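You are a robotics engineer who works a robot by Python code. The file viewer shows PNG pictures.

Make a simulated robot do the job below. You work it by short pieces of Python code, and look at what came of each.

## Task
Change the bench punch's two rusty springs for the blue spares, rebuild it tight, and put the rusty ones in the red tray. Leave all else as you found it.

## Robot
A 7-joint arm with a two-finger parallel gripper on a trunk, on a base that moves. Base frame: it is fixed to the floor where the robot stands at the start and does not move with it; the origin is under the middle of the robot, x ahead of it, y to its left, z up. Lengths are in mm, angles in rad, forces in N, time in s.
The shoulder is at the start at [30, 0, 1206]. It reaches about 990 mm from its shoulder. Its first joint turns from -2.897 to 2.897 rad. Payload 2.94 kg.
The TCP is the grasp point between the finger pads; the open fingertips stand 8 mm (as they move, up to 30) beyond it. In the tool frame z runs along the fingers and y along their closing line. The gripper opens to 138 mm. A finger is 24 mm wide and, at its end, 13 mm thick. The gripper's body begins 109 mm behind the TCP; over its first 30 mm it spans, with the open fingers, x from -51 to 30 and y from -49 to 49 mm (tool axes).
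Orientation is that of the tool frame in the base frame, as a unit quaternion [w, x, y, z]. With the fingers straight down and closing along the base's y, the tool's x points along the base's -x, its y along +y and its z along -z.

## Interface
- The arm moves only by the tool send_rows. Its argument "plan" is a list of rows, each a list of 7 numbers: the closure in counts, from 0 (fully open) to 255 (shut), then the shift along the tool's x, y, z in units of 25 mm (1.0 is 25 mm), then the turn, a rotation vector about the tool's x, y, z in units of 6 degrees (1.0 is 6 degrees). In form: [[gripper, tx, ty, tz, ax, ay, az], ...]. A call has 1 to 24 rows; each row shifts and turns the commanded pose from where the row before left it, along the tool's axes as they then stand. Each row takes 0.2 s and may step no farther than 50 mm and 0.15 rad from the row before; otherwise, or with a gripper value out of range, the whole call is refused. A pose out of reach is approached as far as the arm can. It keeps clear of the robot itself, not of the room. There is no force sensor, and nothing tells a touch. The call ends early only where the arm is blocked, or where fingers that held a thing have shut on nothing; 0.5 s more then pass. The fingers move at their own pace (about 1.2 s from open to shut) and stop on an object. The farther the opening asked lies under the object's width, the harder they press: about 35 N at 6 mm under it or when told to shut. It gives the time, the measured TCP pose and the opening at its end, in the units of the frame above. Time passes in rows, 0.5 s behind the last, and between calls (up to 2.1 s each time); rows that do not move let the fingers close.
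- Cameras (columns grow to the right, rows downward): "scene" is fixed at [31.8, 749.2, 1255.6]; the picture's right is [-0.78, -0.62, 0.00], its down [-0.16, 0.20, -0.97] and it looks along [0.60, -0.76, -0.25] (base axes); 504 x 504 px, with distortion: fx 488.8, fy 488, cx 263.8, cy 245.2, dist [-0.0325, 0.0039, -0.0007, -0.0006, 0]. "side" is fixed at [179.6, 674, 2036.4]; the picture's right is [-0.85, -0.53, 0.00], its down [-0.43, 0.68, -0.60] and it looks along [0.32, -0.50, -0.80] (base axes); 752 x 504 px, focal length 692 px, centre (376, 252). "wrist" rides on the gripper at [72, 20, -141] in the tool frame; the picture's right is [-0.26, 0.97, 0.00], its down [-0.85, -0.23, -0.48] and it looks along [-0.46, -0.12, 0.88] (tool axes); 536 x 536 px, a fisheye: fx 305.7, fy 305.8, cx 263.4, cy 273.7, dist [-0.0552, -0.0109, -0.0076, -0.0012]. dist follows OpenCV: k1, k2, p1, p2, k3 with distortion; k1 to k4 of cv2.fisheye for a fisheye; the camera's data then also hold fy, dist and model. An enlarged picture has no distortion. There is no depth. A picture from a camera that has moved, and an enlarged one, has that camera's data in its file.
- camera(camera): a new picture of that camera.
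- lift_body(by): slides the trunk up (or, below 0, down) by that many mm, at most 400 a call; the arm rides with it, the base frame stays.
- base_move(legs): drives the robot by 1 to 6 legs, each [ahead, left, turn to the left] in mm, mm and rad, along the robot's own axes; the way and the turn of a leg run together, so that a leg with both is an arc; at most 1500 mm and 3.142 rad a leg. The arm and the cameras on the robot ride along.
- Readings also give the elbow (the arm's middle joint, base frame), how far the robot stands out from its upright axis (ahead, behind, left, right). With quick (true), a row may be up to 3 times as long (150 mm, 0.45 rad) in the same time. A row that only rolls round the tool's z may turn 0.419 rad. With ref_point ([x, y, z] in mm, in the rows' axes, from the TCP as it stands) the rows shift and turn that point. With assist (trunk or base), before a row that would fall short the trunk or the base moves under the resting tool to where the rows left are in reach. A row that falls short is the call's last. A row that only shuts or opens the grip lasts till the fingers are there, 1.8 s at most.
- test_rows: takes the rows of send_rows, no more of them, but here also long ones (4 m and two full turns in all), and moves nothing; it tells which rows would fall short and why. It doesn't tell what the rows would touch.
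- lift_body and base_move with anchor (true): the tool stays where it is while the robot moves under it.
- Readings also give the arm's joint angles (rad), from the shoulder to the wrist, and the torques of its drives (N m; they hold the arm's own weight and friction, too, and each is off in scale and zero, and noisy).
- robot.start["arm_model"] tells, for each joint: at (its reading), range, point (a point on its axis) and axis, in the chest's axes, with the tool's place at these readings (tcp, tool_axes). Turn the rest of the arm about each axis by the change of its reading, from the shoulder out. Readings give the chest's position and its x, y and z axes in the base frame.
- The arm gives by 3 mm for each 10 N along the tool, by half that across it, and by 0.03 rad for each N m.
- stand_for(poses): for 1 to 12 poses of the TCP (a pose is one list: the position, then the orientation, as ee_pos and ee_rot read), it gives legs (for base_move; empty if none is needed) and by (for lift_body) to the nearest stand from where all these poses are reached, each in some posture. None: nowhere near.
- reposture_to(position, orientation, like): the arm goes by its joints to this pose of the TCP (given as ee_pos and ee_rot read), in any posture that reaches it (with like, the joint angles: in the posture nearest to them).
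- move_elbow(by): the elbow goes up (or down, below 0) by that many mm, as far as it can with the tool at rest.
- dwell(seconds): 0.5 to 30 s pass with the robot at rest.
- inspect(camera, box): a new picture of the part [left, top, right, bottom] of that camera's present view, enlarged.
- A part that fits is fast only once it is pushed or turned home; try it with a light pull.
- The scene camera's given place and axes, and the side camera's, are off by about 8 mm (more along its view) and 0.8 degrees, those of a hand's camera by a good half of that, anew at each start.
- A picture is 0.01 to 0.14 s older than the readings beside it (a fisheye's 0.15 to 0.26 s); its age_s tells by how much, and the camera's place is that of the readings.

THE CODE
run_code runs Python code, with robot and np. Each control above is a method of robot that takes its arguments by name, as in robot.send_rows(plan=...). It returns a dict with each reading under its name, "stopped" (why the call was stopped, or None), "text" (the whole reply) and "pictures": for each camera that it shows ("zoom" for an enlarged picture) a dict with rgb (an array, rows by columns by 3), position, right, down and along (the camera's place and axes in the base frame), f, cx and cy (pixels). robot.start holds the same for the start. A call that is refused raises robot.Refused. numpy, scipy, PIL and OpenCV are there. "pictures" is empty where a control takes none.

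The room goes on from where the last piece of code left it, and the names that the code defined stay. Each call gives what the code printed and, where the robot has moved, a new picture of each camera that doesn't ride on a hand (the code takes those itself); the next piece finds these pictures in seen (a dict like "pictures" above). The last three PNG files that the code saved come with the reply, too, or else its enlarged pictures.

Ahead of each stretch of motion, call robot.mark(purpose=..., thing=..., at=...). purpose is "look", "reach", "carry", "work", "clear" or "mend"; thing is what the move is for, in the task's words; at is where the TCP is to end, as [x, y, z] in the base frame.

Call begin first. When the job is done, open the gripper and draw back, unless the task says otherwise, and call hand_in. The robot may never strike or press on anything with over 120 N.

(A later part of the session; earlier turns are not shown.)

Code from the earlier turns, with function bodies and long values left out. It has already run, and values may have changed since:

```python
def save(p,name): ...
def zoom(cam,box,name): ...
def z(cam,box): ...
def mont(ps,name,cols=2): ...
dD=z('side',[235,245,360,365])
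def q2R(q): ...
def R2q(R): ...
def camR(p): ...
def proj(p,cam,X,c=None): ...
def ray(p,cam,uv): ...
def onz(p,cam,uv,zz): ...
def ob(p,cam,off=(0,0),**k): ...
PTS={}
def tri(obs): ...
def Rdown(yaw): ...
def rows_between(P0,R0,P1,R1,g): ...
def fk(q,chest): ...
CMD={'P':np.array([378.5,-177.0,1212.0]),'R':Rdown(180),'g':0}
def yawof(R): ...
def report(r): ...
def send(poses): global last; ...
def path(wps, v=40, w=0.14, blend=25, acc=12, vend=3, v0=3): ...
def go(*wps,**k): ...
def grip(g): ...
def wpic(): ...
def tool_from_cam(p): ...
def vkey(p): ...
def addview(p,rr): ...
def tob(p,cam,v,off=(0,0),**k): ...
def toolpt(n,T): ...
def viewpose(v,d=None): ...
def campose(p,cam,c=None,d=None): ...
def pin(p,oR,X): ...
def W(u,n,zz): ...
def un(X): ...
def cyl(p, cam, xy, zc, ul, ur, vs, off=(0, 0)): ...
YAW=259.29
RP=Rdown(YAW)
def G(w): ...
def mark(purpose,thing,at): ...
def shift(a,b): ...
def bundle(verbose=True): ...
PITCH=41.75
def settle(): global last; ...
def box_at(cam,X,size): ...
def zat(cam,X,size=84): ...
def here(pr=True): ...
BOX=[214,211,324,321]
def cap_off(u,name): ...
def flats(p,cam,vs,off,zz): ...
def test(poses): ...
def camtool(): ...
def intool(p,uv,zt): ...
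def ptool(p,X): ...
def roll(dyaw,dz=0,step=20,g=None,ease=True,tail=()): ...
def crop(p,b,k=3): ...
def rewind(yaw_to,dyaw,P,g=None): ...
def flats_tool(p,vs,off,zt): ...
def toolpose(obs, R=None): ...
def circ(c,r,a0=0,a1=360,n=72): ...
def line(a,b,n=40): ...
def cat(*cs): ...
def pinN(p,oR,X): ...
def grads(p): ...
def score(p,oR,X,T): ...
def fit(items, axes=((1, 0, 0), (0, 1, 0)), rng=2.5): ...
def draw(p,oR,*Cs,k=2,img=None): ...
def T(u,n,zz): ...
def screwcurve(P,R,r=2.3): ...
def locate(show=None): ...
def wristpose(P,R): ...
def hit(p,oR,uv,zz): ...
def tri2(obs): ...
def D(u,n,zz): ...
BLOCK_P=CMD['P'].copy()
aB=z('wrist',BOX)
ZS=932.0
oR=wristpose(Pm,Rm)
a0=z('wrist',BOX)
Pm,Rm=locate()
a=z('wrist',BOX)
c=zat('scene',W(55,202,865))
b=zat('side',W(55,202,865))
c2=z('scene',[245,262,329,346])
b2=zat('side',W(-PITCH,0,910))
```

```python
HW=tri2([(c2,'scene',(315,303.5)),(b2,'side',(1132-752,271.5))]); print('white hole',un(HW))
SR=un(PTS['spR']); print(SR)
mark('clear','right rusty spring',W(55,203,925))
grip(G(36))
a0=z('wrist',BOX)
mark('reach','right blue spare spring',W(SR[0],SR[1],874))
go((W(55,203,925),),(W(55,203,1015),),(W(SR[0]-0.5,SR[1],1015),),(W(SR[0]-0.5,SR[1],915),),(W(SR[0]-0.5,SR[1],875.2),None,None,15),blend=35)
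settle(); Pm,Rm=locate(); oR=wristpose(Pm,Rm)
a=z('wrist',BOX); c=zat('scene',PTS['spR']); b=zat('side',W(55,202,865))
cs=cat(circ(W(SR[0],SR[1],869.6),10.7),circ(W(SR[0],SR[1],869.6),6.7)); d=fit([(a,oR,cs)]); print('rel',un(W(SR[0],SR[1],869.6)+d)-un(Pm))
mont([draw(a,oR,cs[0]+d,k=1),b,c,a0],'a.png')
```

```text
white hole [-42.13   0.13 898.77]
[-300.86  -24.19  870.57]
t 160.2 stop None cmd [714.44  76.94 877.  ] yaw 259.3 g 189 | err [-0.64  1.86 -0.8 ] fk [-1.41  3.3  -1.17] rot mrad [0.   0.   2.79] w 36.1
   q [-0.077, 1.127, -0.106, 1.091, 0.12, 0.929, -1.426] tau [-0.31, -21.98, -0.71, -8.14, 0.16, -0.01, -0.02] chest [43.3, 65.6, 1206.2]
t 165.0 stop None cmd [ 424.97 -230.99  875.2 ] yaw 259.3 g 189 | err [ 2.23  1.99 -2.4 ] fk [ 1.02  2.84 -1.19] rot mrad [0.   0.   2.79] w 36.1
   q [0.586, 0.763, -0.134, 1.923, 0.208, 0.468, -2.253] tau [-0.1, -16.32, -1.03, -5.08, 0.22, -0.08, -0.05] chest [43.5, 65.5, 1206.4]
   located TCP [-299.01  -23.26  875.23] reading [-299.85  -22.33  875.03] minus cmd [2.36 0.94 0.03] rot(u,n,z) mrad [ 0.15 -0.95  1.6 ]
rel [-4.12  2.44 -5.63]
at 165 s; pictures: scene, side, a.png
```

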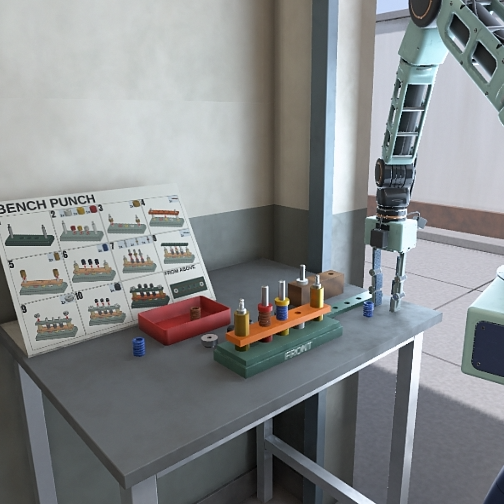

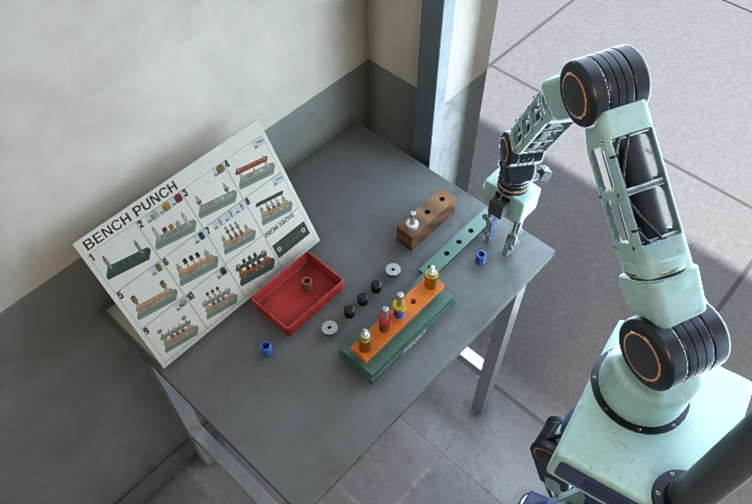

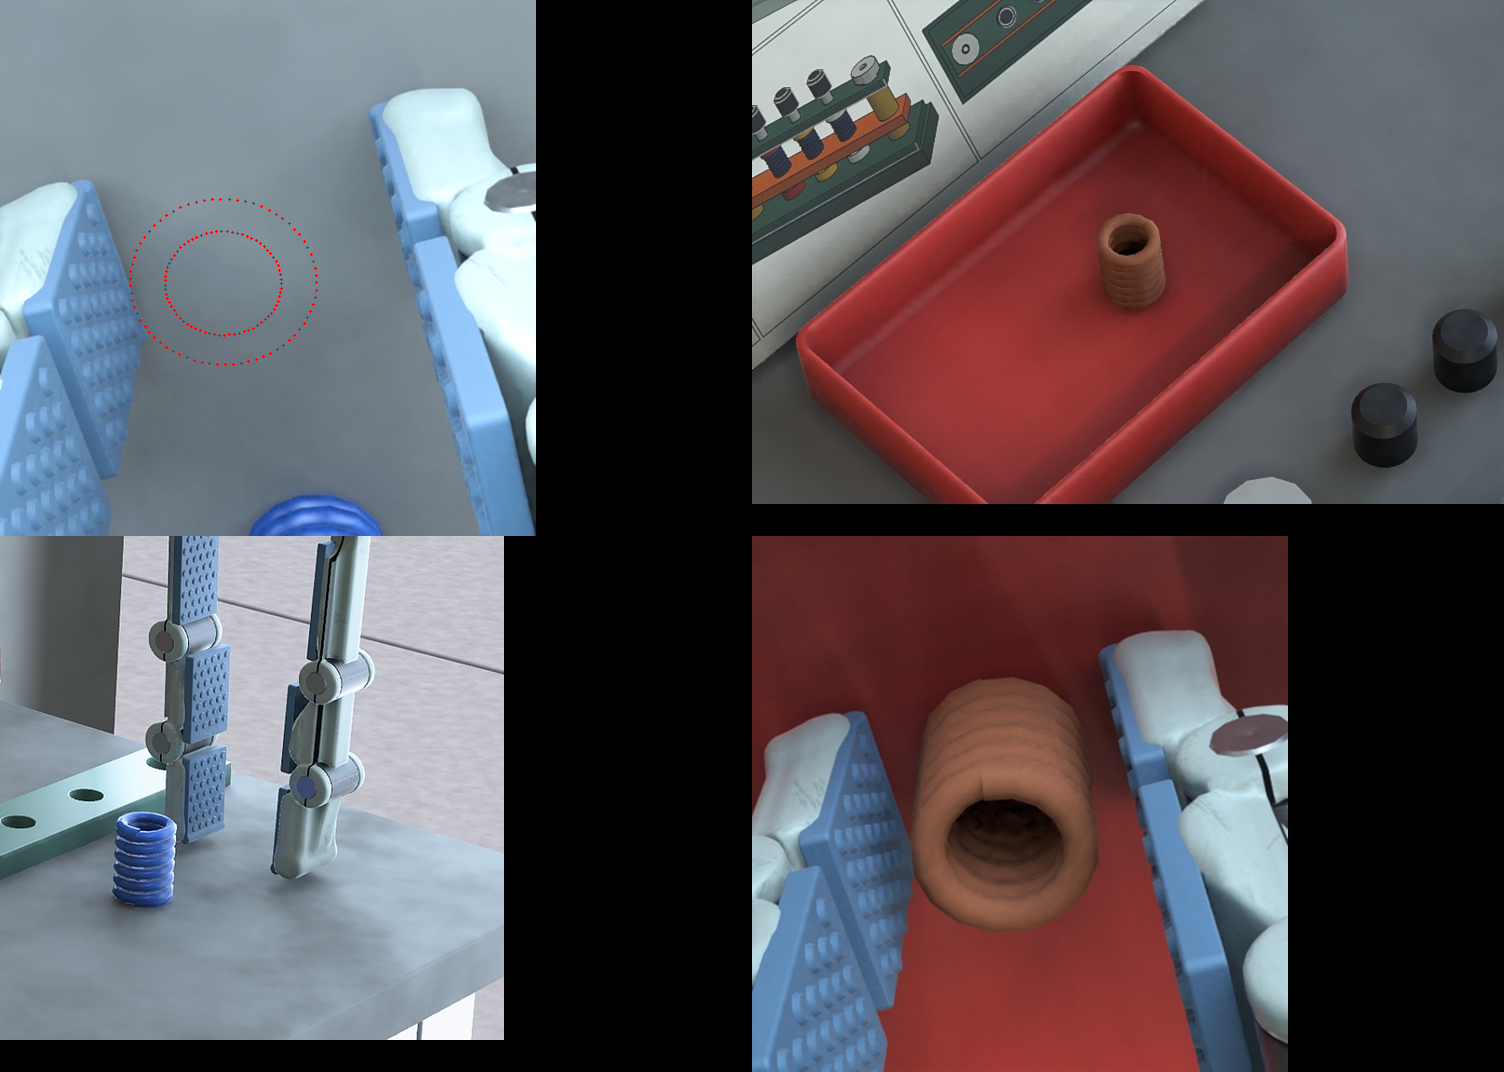

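```python
a=z('wrist',[225,300,335,410]); b=zat('side',W(-250,-24,860)); c=zat('scene',W(-250,-24,860))
sAll=z('scene',[120,200,420,500]); dAll=z('side',[230,170,570,398])
mont([a,b,c],'a.png'); mont([sAll,dAll],'b.png')
```

```text
at 165 s; pictures: a.png, b.png
```

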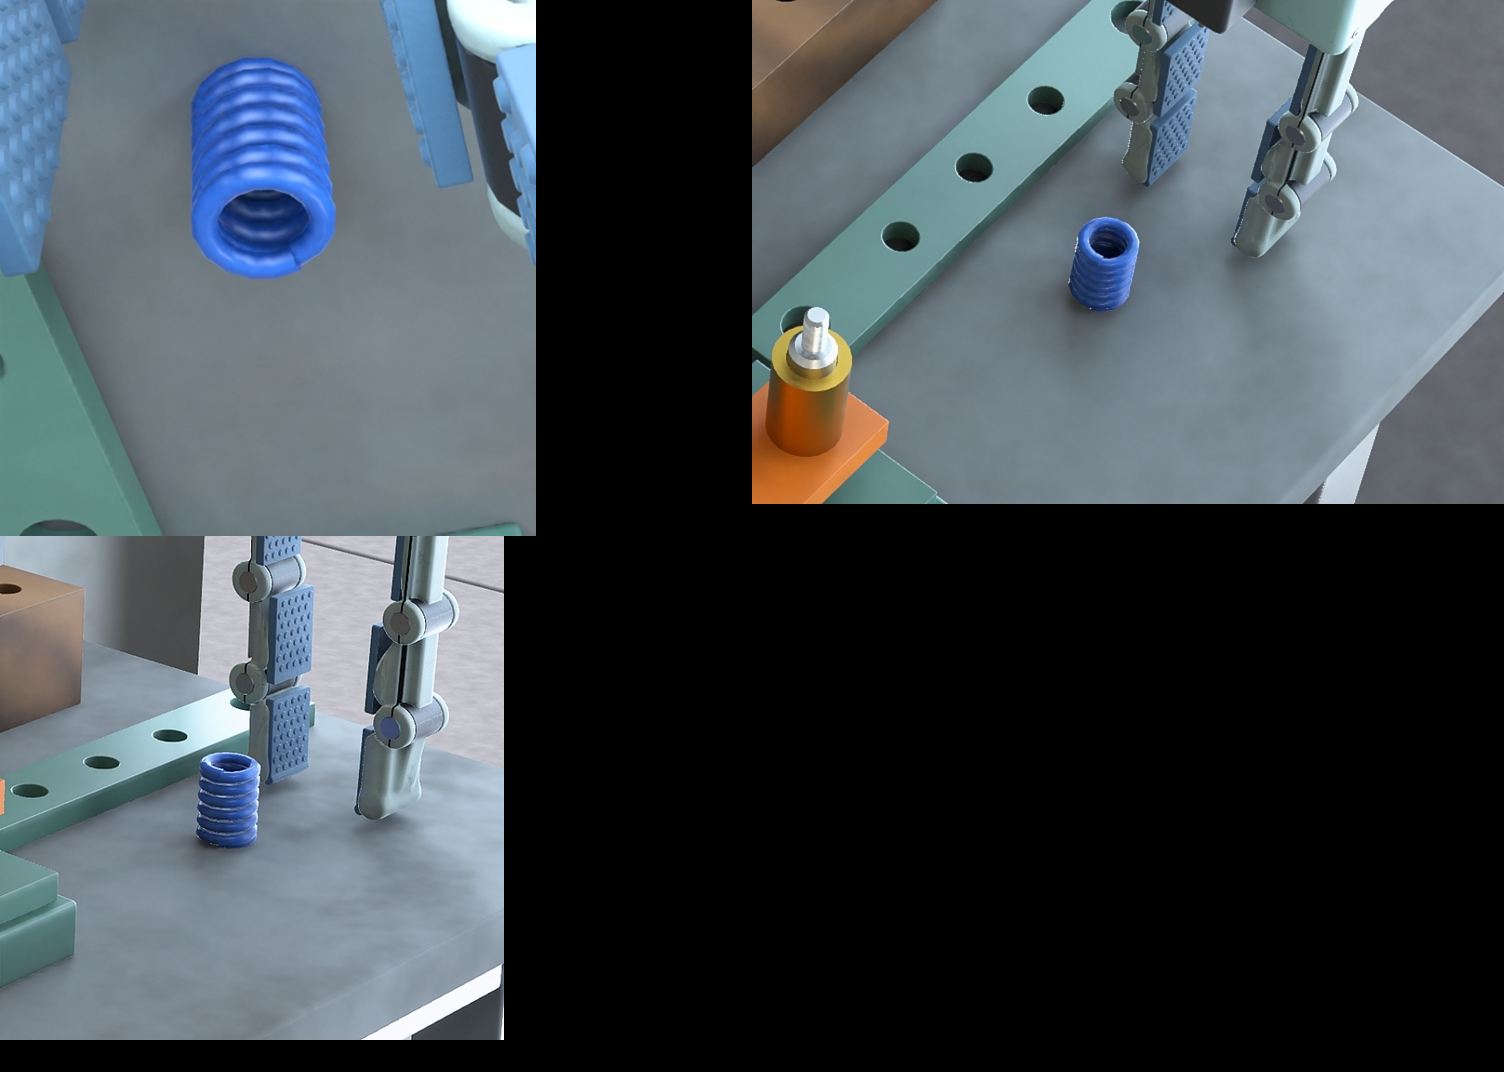

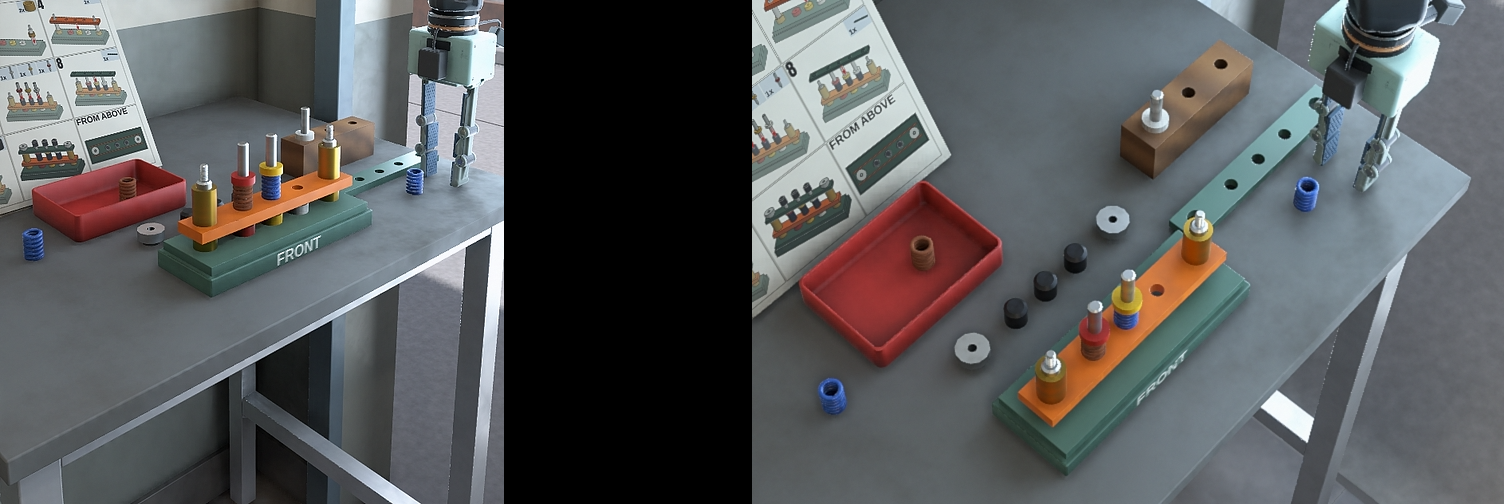

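```python
X=tri2([(a,oR,(264,219)),(b,'side',(1108.5-752,240.5)),(c,'scene',(230,764-536))]); print(un(X),un(hit(a,oR,(264,219),869.6)))
rel=un(hit(a,oR,(264,219),869.6))-un(Pm); print(rel)
assert abs(rel[1])<5
tgt=CMD['P']+D(rel[0]+0.6,rel[1],-0.5)
mark('mend','right blue spare spring',tgt)
go((CMD['P']+D(22,rel[1],-0.3),),(tgt,),v=14)
settle(); Pm,Rm=locate(); oR=wristpose(Pm,Rm)
a=z('wrist',BOX)
X[2]=869.6
cs=cat(circ(X,10.7),circ(X,6.7)); d=fit([(a,oR,cs)]); print('rel',un(X+d)-un(Pm))
mont([draw(a,oR,cs[0]+d,k=2)],'a.png',1)
```

```text
[-242.96  -17.82  869.89] [-242.95  -17.98  869.6 ]
[56.05  5.27 -5.63]
Traceback (most recent call last):
  File "code54", line 4, in <module>
    assert abs(rel[1])<5
           ^^^^^^^^^^^^^
AssertionError
at 165 s; pictures: none, as the robot has not moved
```

```python
tgt=CMD['P']+D(rel[0]+0.6,rel[1],-0.5)
mark('mend','right blue spare spring',tgt)
go((CMD['P']+D(20,rel[1],-0.3),),(tgt,),v=12,blend=8)
settle(); Pm,Rm=locate(); oR=wristpose(Pm,Rm)
a=z('wrist',BOX)
X[2]=869.6
cs=cat(circ(X,10.7),circ(X,6.7)); d=fit([(a,oR,cs)]); print('rel',un(X+d)-un(Pm))
mont([draw(a,oR,cs[0]+d,k=2)],'a.png',1)
```

```text
t 167.0 stop None cmd [ 440.68 -176.3   874.7 ] yaw 259.3 g 189 | err [ 0.02  2.8  -2.  ] fk [-0.82  3.86 -2.2 ] rot mrad [0.   0.   2.79] w 36.1
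   q [0.468, 0.735, -0.129, 2.0, 0.213, 0.419, -2.145] tau [0.35, -15.37, -0.28, -5.21, 0.21, 0.03, -0.06] chest [43.4, 65.6, 1206.3]
   located TCP [-243.    -18.94  873.95] reading [-243.88  -18.73  873.4 ] minus cmd [ 1.71 -0.03 -0.75] rot(u,n,z) mrad [-0.02 -1.33  1.14]
rel [ 0.44  1.48 -4.35]
at 168 s; pictures: scene, side, a.png
```

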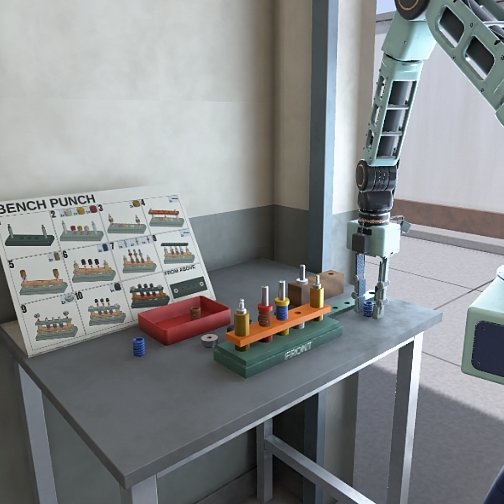

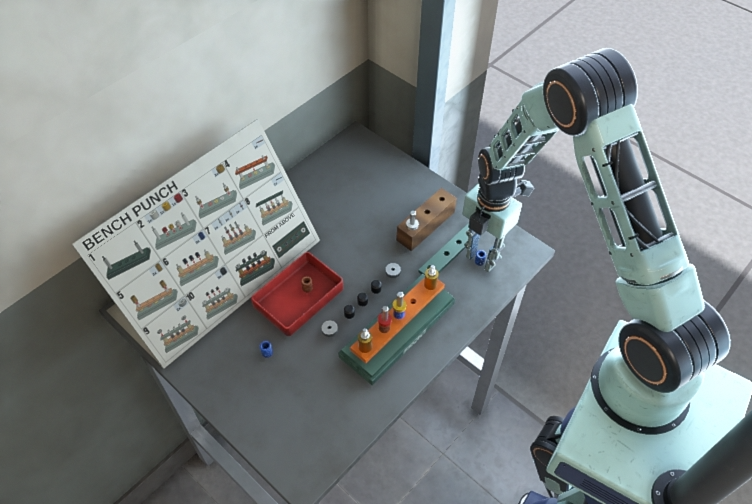

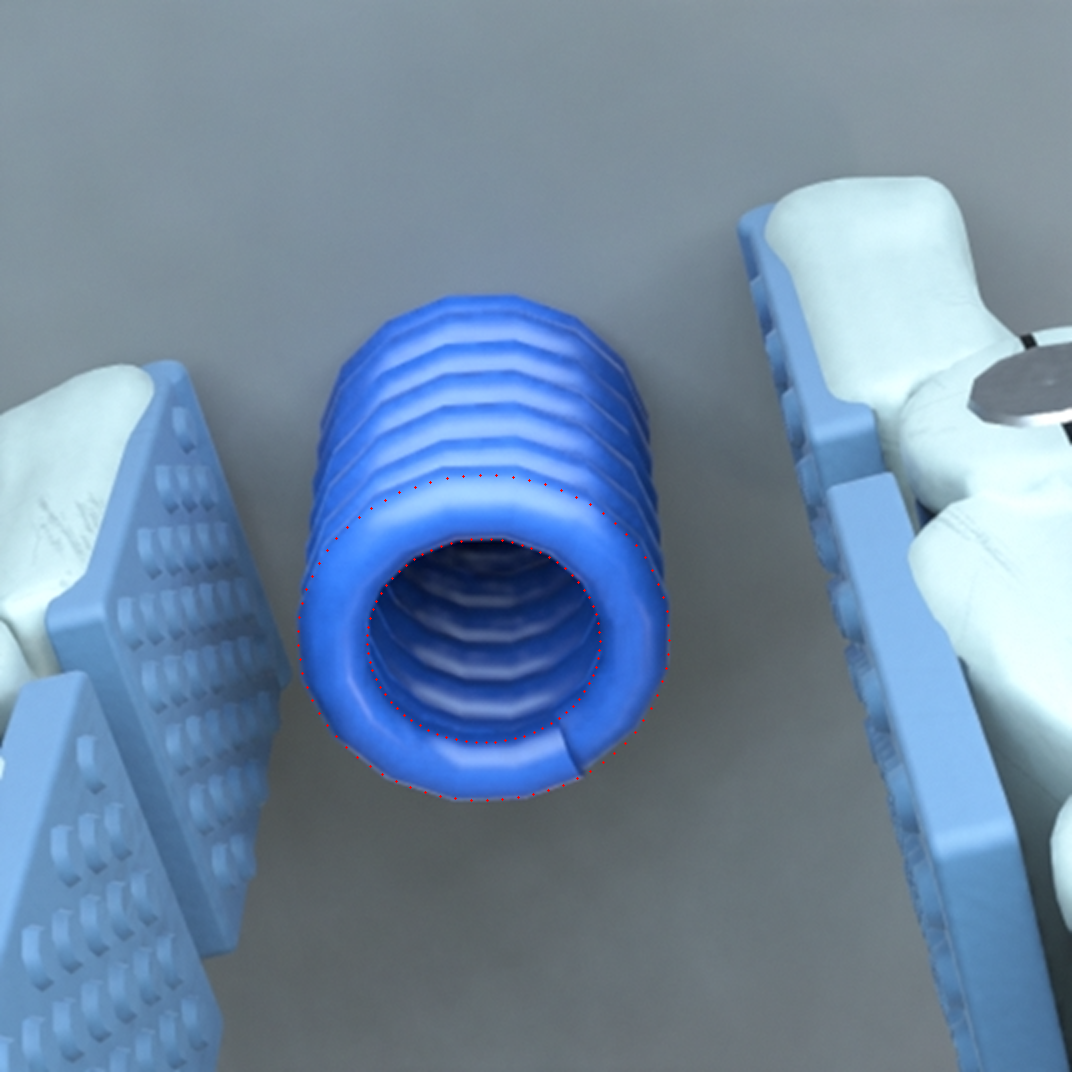

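```python
mark('carry','right blue spare spring',W(-42,0,930.3))
P0=CMD['P']+D(0,1.1,0)
send([(P0,RP,G(30)),(P0,RP,G(10))])
assert 18<last['gripper_width']<24
settle(); Pg,Rg=locate(); SOFF=Pg[2]-842.5
go((P0+D(0,0,12),None,None,12),(P0+D(0,0,145),),(W(-43.2,-0.2,1020),),(W(-43.2,-0.2,962),None,None,18),blend=25)
settle(); Pm,Rm=locate(); oR=wristpose(Pm,Rm)
def spring_view(seat):
    a=z('wrist',[214,195,324,305])
    X=Pm+Rm@np.array([0,0,SOFF-27.1]); cs=cat(circ(X,10.7),circ(X,6.7)); d=fit([(a,oR,cs)]); 
    ch=circ(seat,6.6,YAW-100,YAW+100); dh=fit([(a,oR,ch)])
    print('spring',un(X+d),'in tool',Rm.T@(X+d-Pm),'hole',un(seat+dh),'rel',un(seat+dh)-un(X+d))
    return a,draw(a,oR,cs[0]+d,ch[0]+dh,circ(X+d+Rm@[0,0,25.2],10.7,YAW-90,YAW+90)[0],k=2),Rm.T@(X+d-Pm)
a,im,ST=spring_view(HW); c=z('scene',[245,262,329,346])
mont([im[:900,200:850],c],'a.png')
```

```text
t 168.4 stop None cmd [ 441.76 -176.51  874.7 ] yaw 259.3 g 237 | err [-0.86  3.41 -1.  ] fk [-0.5   3.51 -1.24] rot mrad [0.   0.   2.79] w 20.2
   q [0.468, 0.735, -0.129, 1.995, 0.213, 0.424, -2.145] tau [0.02, -15.85, -0.36, -4.85, 0.18, -0.07, -0.06] chest [43.3, 65.6, 1206.4]
   located TCP [-242.32  -17.43  875.19] reading [-242.5   -16.73  874.64] minus cmd [2.39 0.39 0.49] rot(u,n,z) mrad [-1.55  1.48  2.16]
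t 172.3 stop None cmd [496.53  18.22 962.  ] yaw 259.3 g 237 | err [-0.23  1.38 -0.8 ] fk [ 0.91  0.72 -0.61] rot mrad [0.   0.   2.79] w 20.2
   q [-0.017, 0.503, -0.148, 2.054, 0.129, 0.592, -1.606] tau [-0.17, -14.44, -0.53, -6.28, 0.21, -0.09, -0.04] chest [44.5, 64.6, 1205.6]
   located TCP [-43.08   0.19 961.7 ] reading [-43.     0.07 962.05] minus cmd [ 0.12  0.39 -0.3 ] rot(u,n,z) mrad [ 1.53 -0.31  1.22]
spring [-42.45   0.39 956.11] in tool [-0.63 -0.22  5.59] hole [-42.02   0.29 898.77] rel [  0.43  -0.11 -57.34]
at 173 s; pictures: scene, side, a.png
```

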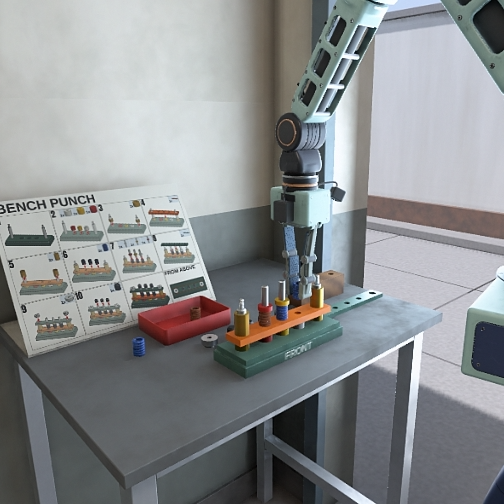

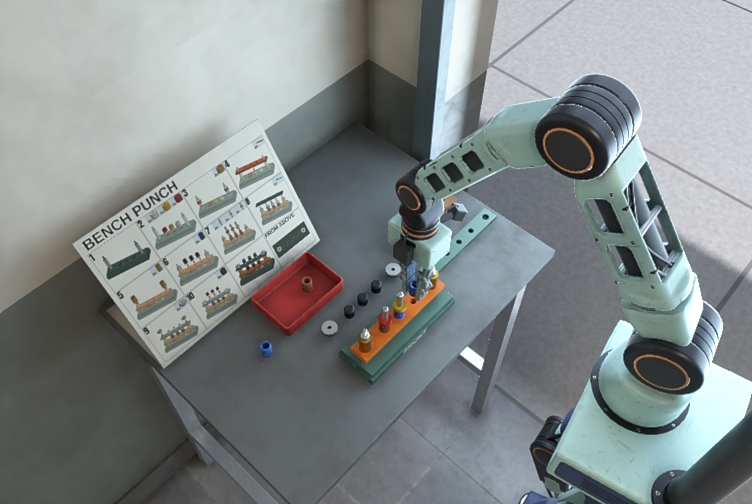

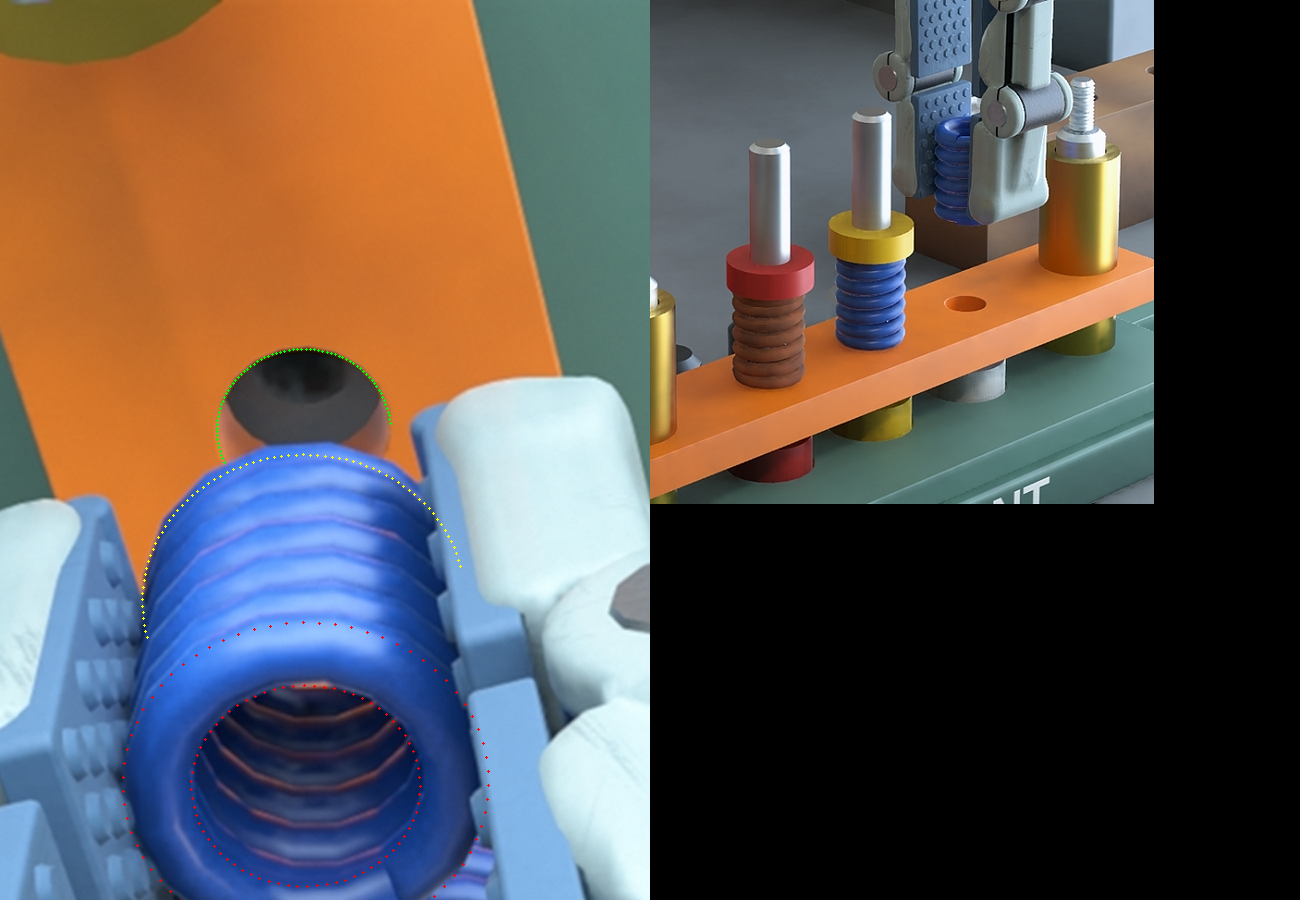

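```python
P0=CMD['P']+D(0.4,-0.1,0); dz=898.8+SOFF-0.2-Pm[2]
go((P0+D(0,0,dz+6),None,None,12),(P0+D(0,0,dz),None,None,4),vend=2)
settle(); report(last); Pm,Rm=locate(); oR=wristpose(Pm,Rm)
print('spring',un(Pm+Rm@ST),'hole',un(HW))
a=z('wrist',[214,195,324,305]); c=z('scene',[245,262,329,346]); b=zat('side',W(-PITCH,0,910))
mont([a,draw(b,campose(b,'side'),circ(HW+[0,0,1.8],10.8)[0],k=1),draw(c,campose(c,'scene'),circ(HW+[0,0,1.8],10.8,n=24)[0],k=1)],'a.png')
```

```text
t 174.0 stop None cmd [496.5   18.63 931.59] yaw 259.3 g 237 | err [1.4  1.97 0.51] fk [0.85 1.73 0.22] rot mrad [-0.26 -2.82  2.79] w 20.2
   q [-0.002, 0.571, -0.127, 2.056, 0.14, 0.522, -1.613] tau [0.21, -12.42, -0.75, -5.47, 0.22, -0.3, -0.06] chest [44.1, 64.7, 1205.7]
t 174.5 stop None cmd [496.5   18.63 931.59] yaw 259.3 g 237 | err [1.4  1.97 0.51] fk [1.41 1.74 0.12] rot mrad [-0.26 -2.82  2.79] w 20.2
   q [-0.002, 0.571, -0.127, 2.056, 0.141, 0.52, -1.613] tau [-0.09, -13.09, -0.57, -5.11, 0.11, -0.07, 0.0] chest [44.1, 64.7, 1205.6]
   located TCP [-41.97   0.61 932.34] reading [-41.76   0.36 932.44] minus cmd [0.83 0.91 0.75] rot(u,n,z) mrad [-1.52  1.58  0.55]
spring [-41.33   0.83 926.76] hole [-42.13   0.13 898.77]
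at 175 s; pictures: scene, side, a.png
```

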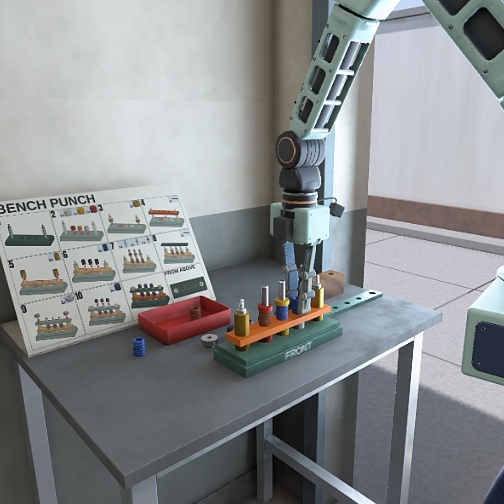

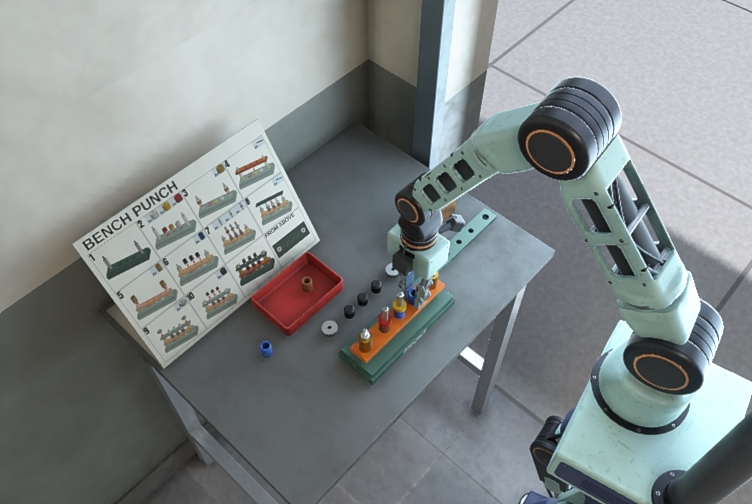

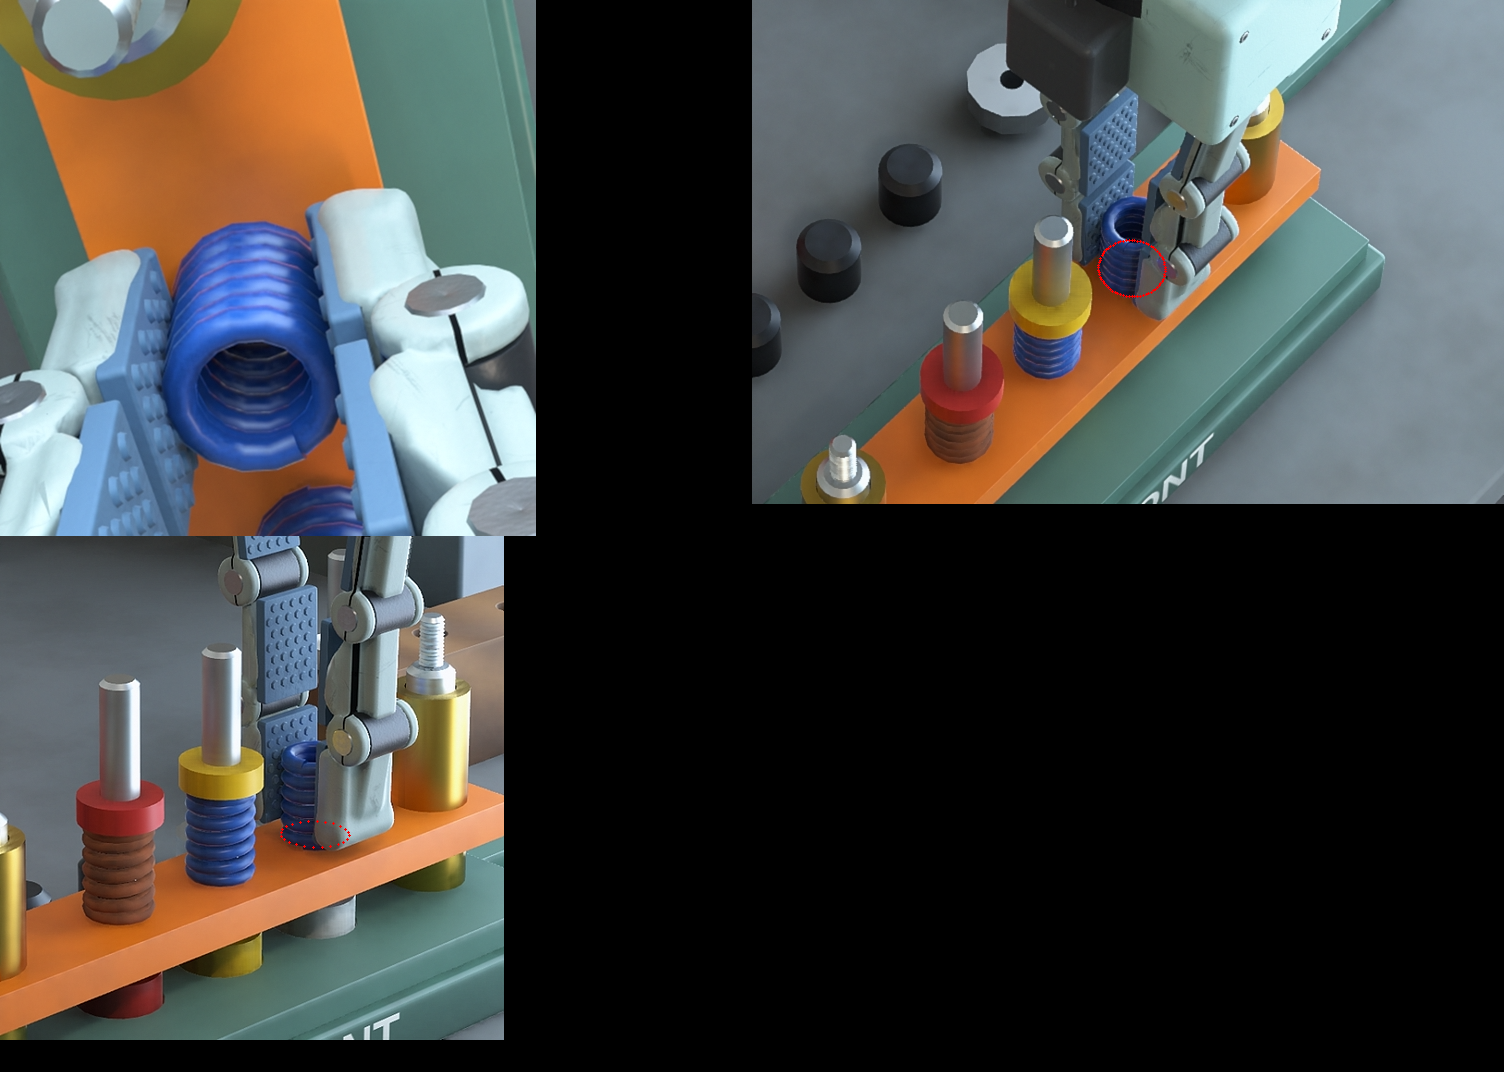

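```python
mark('clear','right blue spare spring',CMD['P']+D(0,0,45))
grip(G(32))
mark('reach','white punch',BLOCK_P)
tb=BLOCK_P+D(0.2,0.4,0)
go((CMD['P']+D(0,0,35),None,None,15),(CMD['P']+D(0,0,85),),(tb+D(0,0,85),None,G(24)),(tb+D(0,0,40),None,None,18),blend=22)
settle(); Pm,Rm=locate(); oR=wristpose(Pm,Rm)
def shaft_rel(X,box=BOX,r=4.45):
    a=z('wrist',box); cs=circ(X,r); d=fit([(a,oR,cs)],rng=3); rel=un(X+d)-un(Pm); print('shaft',un(X+d),'rel',rel)
    return draw(a,oR,cs[0]+d,k=1),rel
XB=PTS['h1']+[0,0,44.2]
im,rel=shaft_rel(XB)
c=z('scene',[245,262,329,346]); b=zat('side',W(-PITCH,0,910))
mont([im,b,c],'a.png')
```

```text
t 175.1 stop None cmd [496.5   18.63 931.59] yaw 259.3 g 196 | err [-0.2   1.67 -2.49] fk [ 1.04  1.08 -1.68] rot mrad [-0.26 -2.82  2.79] w 31.8
   q [0.0, 0.574, -0.126, 2.058, 0.141, 0.515, -1.614] tau [-0.55, -14.8, -0.57, -5.78, 0.1, 0.01, 0.01] chest [44.4, 64.6, 1205.5]
t 178.4 stop None cmd [ 597.95 -151.05  971.8 ] yaw 259.3 g 211 | err [ 1.05  1.25 -2.  ] fk [ 1.07  2.99 -0.72] rot mrad [ 2.55 -3.08  2.79] w 23.8
   q [0.279, 0.775, -0.161, 1.499, 0.15, 0.876, -1.876] tau [-0.83, -18.73, -1.11, -7.35, 0.14, -0.13, 0.02] chest [44.4, 65.0, 1206.6]
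   located TCP [-188.53  130.9   971.46] reading [-189.25  130.88  971.16] minus cmd [ 2.13 -0.02 -0.34] rot(u,n,z) mrad [-3.6   1.25  1.26]
shaft [-188.81  129.24  935.38] rel [ -0.27  -1.66 -36.08]
at 179 s; pictures: scene, side, a.png
```

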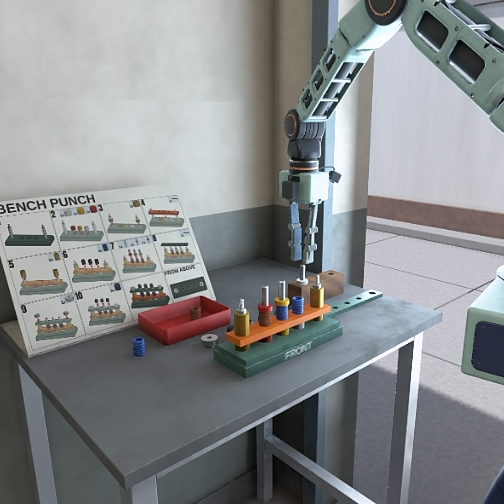

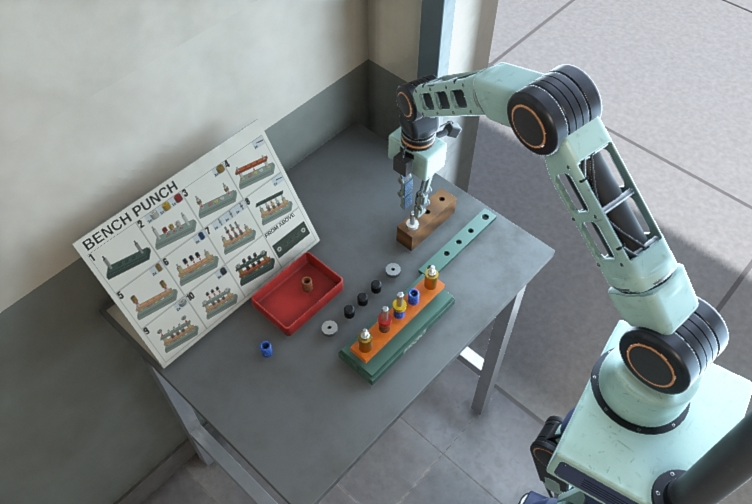

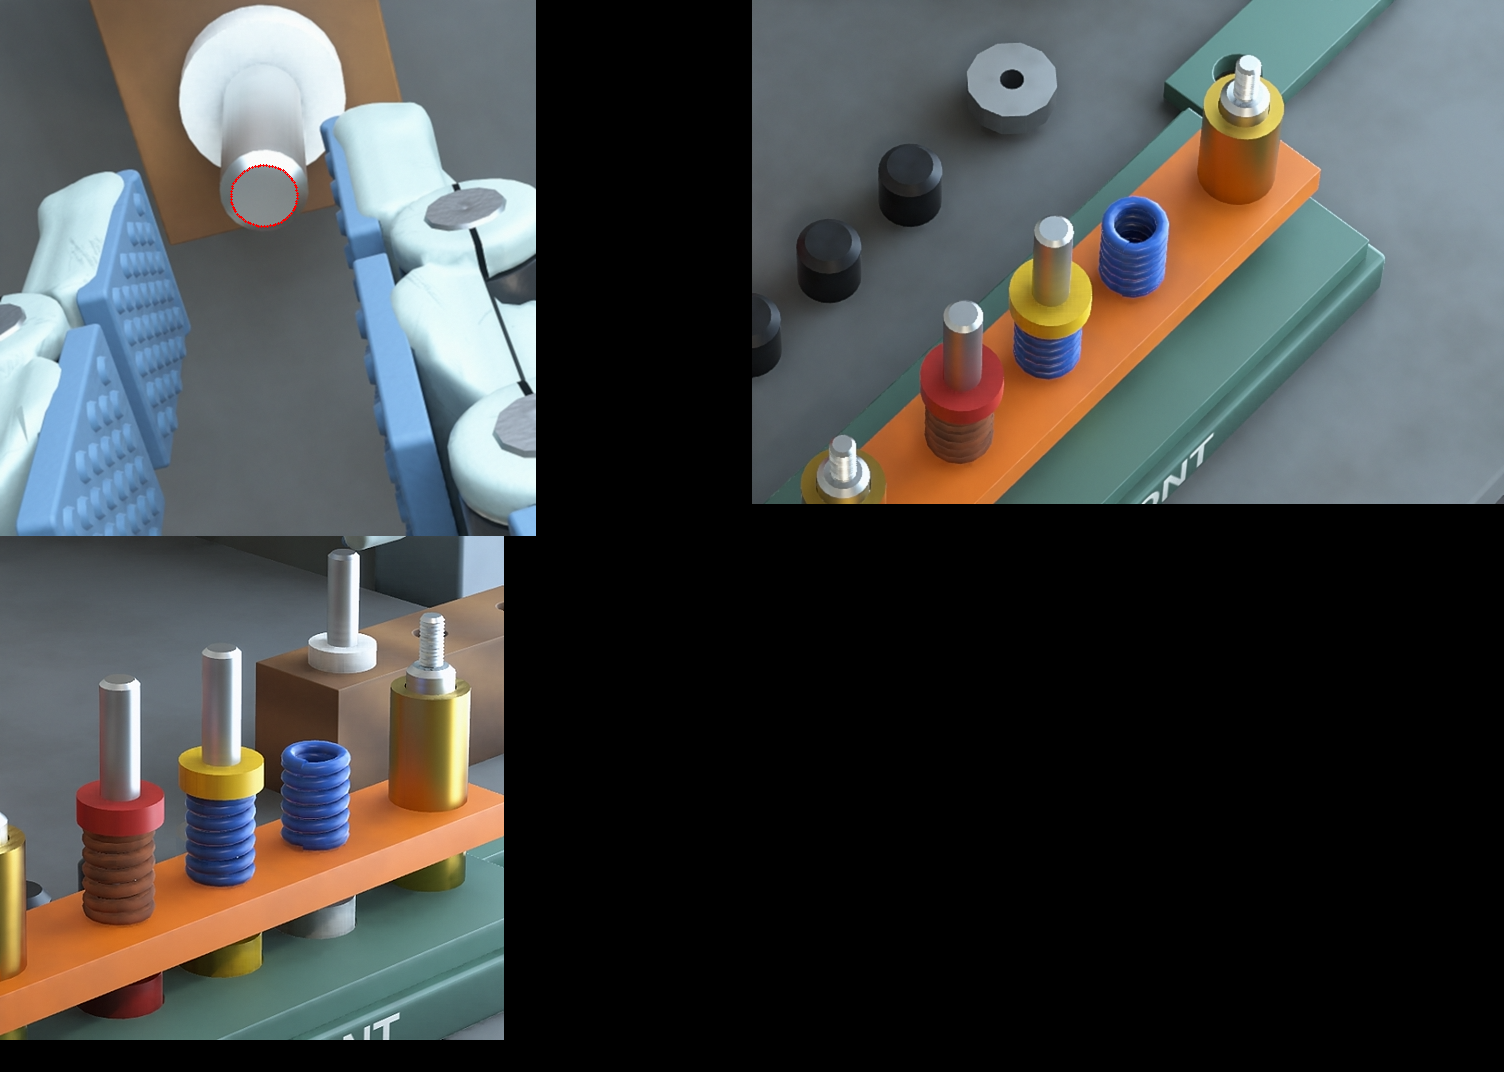

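```python
SPW=tri2([(c,'scene',(316,752-536)),(b,'side',(1135.5-752,223))]); print('spring top',un(SPW))
P0=CMD['P']+D(-0.2,-1.3,-40)
go((P0,None,None,14))
settle(); Pm,Rm=locate(); oR=wristpose(Pm,Rm); im,rel=shaft_rel(XB)
assert abs(rel[1])<2.5 and abs(rel[0])<3
mark('carry','white punch',W(-42,0,968.4))
P0=CMD['P']+D(0,rel[1]*0.7,0)
send([(P0,RP,G(19)),(P0,RP,255)])
assert 10<last['gripper_width']<13.5
settle(); Pg,Rg=locate(); POFF=Pg[2]-891.2
go((P0+D(0,0,20),None,None,7),(P0+D(0,0,50),None,None,12),(P0+D(0,0,132),),(W(-42.8,-0.5,1063),),(W(-42.8,-0.5,928.4+POFF+45+7),None,None,14),blend=22)
settle(); Pm,Rm=locate(); oR=wristpose(Pm,Rm)
def punch_view(SP):
    a=z('wrist',[214,170,324,280]); aT=z('wrist',BOX)
    S=np.array([SP[0],SP[1],926.2]); cs=cat(circ(S,10.7,YAW-130,YAW+130),circ(S,6.7,YAW-110,YAW+110)); ds=fit([(a,oR,cs)])
    tp0=Pm+Rm@np.array([0,0,POFF+45.0]); ct=circ(tp0,TIPR,YAW-80,YAW+60); dt=fit([(a,oR,ct)],rng=1.8)
    top0=Pm+Rm@np.array([0,0,POFF-44.2]); dtop=fit([(aT,oR,circ(top0,4.45))])
    print('spring',un(S+ds),'tip',un(tp0+dt),'top',un(top0+dtop),'rel',un(S+ds)-un(tp0+dt))
    return draw(a,oR,cs[0]+ds,ct[0]+dt,k=3)[500:1150,420:1070]
TIPR=4.45
im=punch_view(SPW)
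c=z('scene',[245,262,329,346]); b=zat('side',W(-PITCH,0,910))
mont([im,b,c],'a.png')
```

```text
spring top [-41.71  -0.04 928.38]
t 180.0 stop None cmd [ 596.64 -151.    931.8 ] yaw 259.3 g 211 | err [-0.44  2.5  -1.9 ] fk [-0.05  3.33 -1.82] rot mrad [ 2.55 -3.08  2.79] w 23.8
   q [0.29, 0.84, -0.145, 1.513, 0.154, 0.798, -1.881] tau [0.2, -19.7, -0.58, -6.87, 0.21, -0.12, -0.07] chest [44.4, 65.0, 1206.6]
   located TCP [-189.19  128.95  931.14] reading [-190.4   127.9   931.14] minus cmd [ 1.68 -0.67 -0.66] rot(u,n,z) mrad [-4.63  0.64 -0.72]
shaft [-189.08  129.43  935.38] rel [0.11 0.49 4.24]
t 181.7 stop None cmd [ 596.97 -151.07  931.8 ] yaw 259.3 g 255 | err [-0.27  2.77 -1.5 ] fk [-0.39  3.39 -1.82] rot mrad [ 2.55 -3.08  2.79] w 12.0
   q [0.29, 0.84, -0.145, 1.513, 0.154, 0.798, -1.881] tau [0.21, -19.34, -1.11, -7.28, 0.11, 0.03, 0.0] chest [44.4, 65.0, 1206.6]
   located TCP [-188.85  129.42  931.2 ] reading [-190.11  128.38  931.15] minus cmd [ 2.02 -0.54 -0.6 ] rot(u,n,z) mrad [-4.79  0.67 -0.81]
t 186.2 stop None cmd [ 496.31   18.67 1020.4 ] yaw 259.3 g 255 | err [-0.81  1.43 -0.7 ] fk [ 0.2   1.09 -1.19] rot mrad [-1.01  4.36 -0.03] w 12.0
   q [-0.007, 0.379, -0.131, 2.03, 0.072, 0.74, -1.552] tau [0.1, -12.95, -0.52, -6.77, 0.19, -0.11, -0.07] chest [45.4, 64.0, 1205.6]
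   located TCP [ -42.21   -1.53 1019.61] reading [ -42.93   -2.92 1019.21] minus cmd [ 0.59 -1.03 -0.79] rot(u,n,z) mrad [ 3.33 -1.73  0.37]
spring [-41.34   0.77 926.2 ] tip [-42.79  -2.16 934.61] top [ -42.37   -1.49 1023.81] rel [ 1.45  2.93 -8.41]
at 187 s; pictures: scene, side, a.png
```

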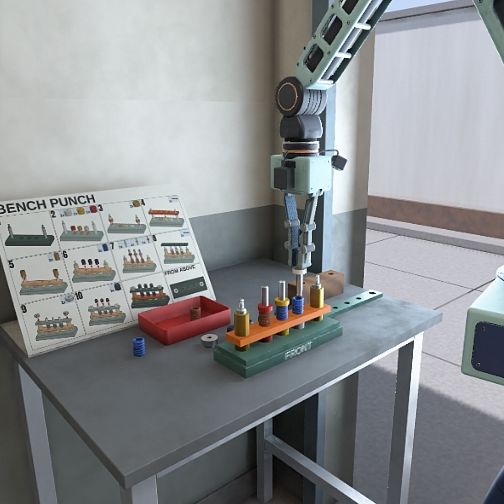

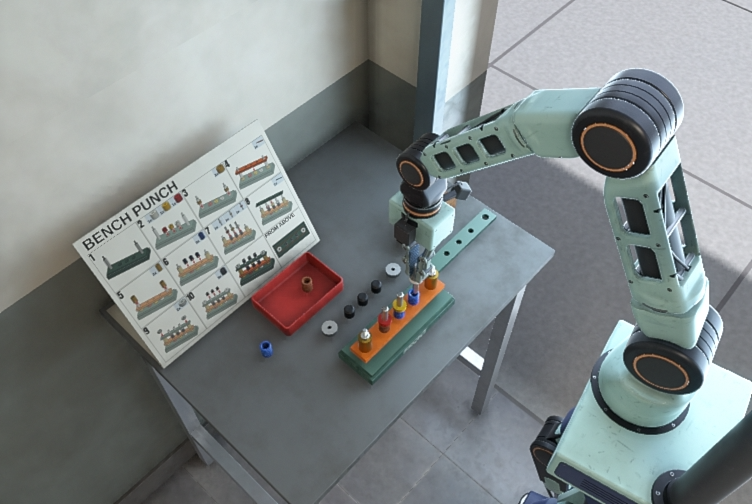

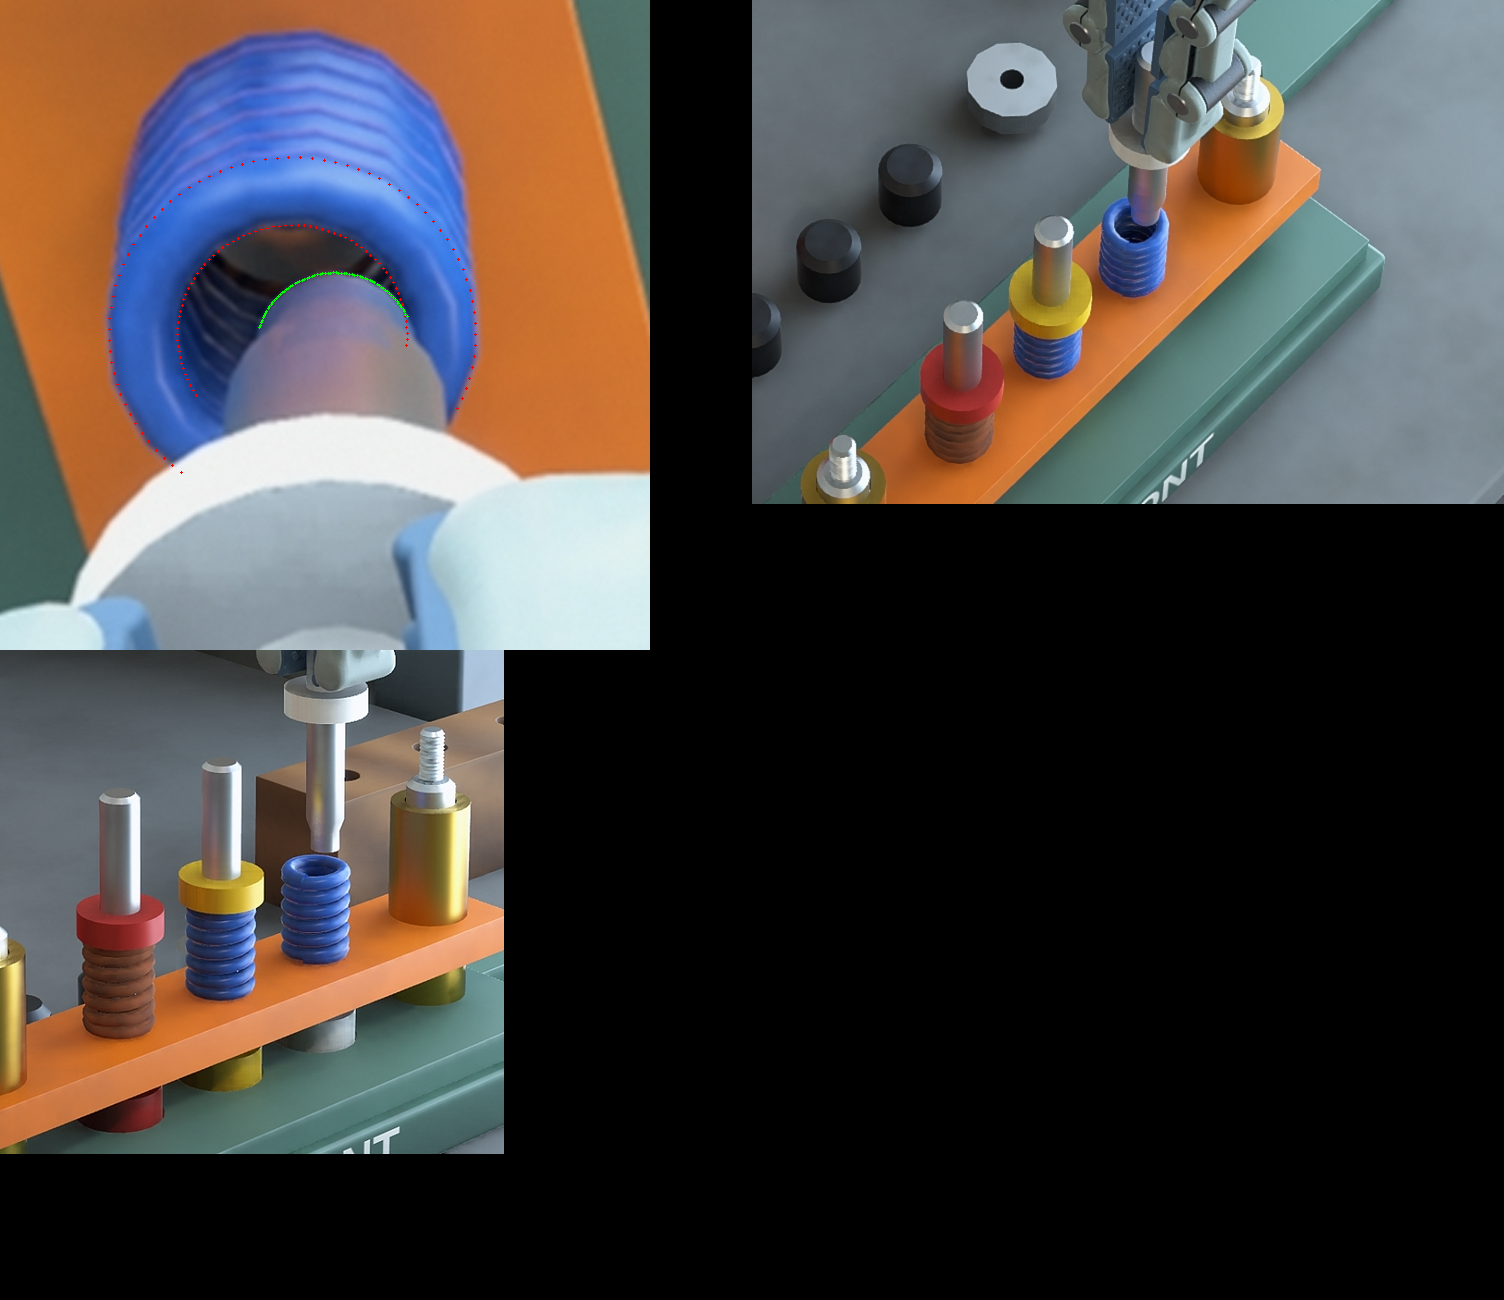

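```python
go((CMD['P']+D(1.2,2.4,-3.8),None,None,3))
settle(); Pm,Rm=locate(); oR=wristpose(Pm,Rm)
im=punch_view(SPW)
c=z('scene',[245,262,329,346])
mont([im,crop(c,[230,100,400,320])],'a.png')
```

```text
t 187.5 stop None cmd [ 498.89   19.4  1016.6 ] yaw 259.3 g 255 | err [-0.49  0.8  -1.5 ] fk [ 0.52  0.81 -1.54] rot mrad [-1.01  4.36 -0.03] w 12.0
   q [-0.007, 0.393, -0.129, 2.023, 0.073, 0.733, -1.552] tau [-0.18, -13.61, -0.45, -7.56, 0.21, 0.1, 0.01] chest [45.4, 64.0, 1205.6]
   located TCP [ -41.14    1.77 1015.98] reading [ -41.22    0.52 1016.63] minus cmd [ 0.46 -0.13 -0.62] rot(u,n,z) mrad [ 3.19 -1.54  0.8 ]
spring [-41.32   0.65 926.2 ] tip [-41.7    1.16 930.98] top [ -41.3     1.82 1020.18] rel [ 0.38 -0.51 -4.78]
at 188 s; pictures: scene, side, a.png
```

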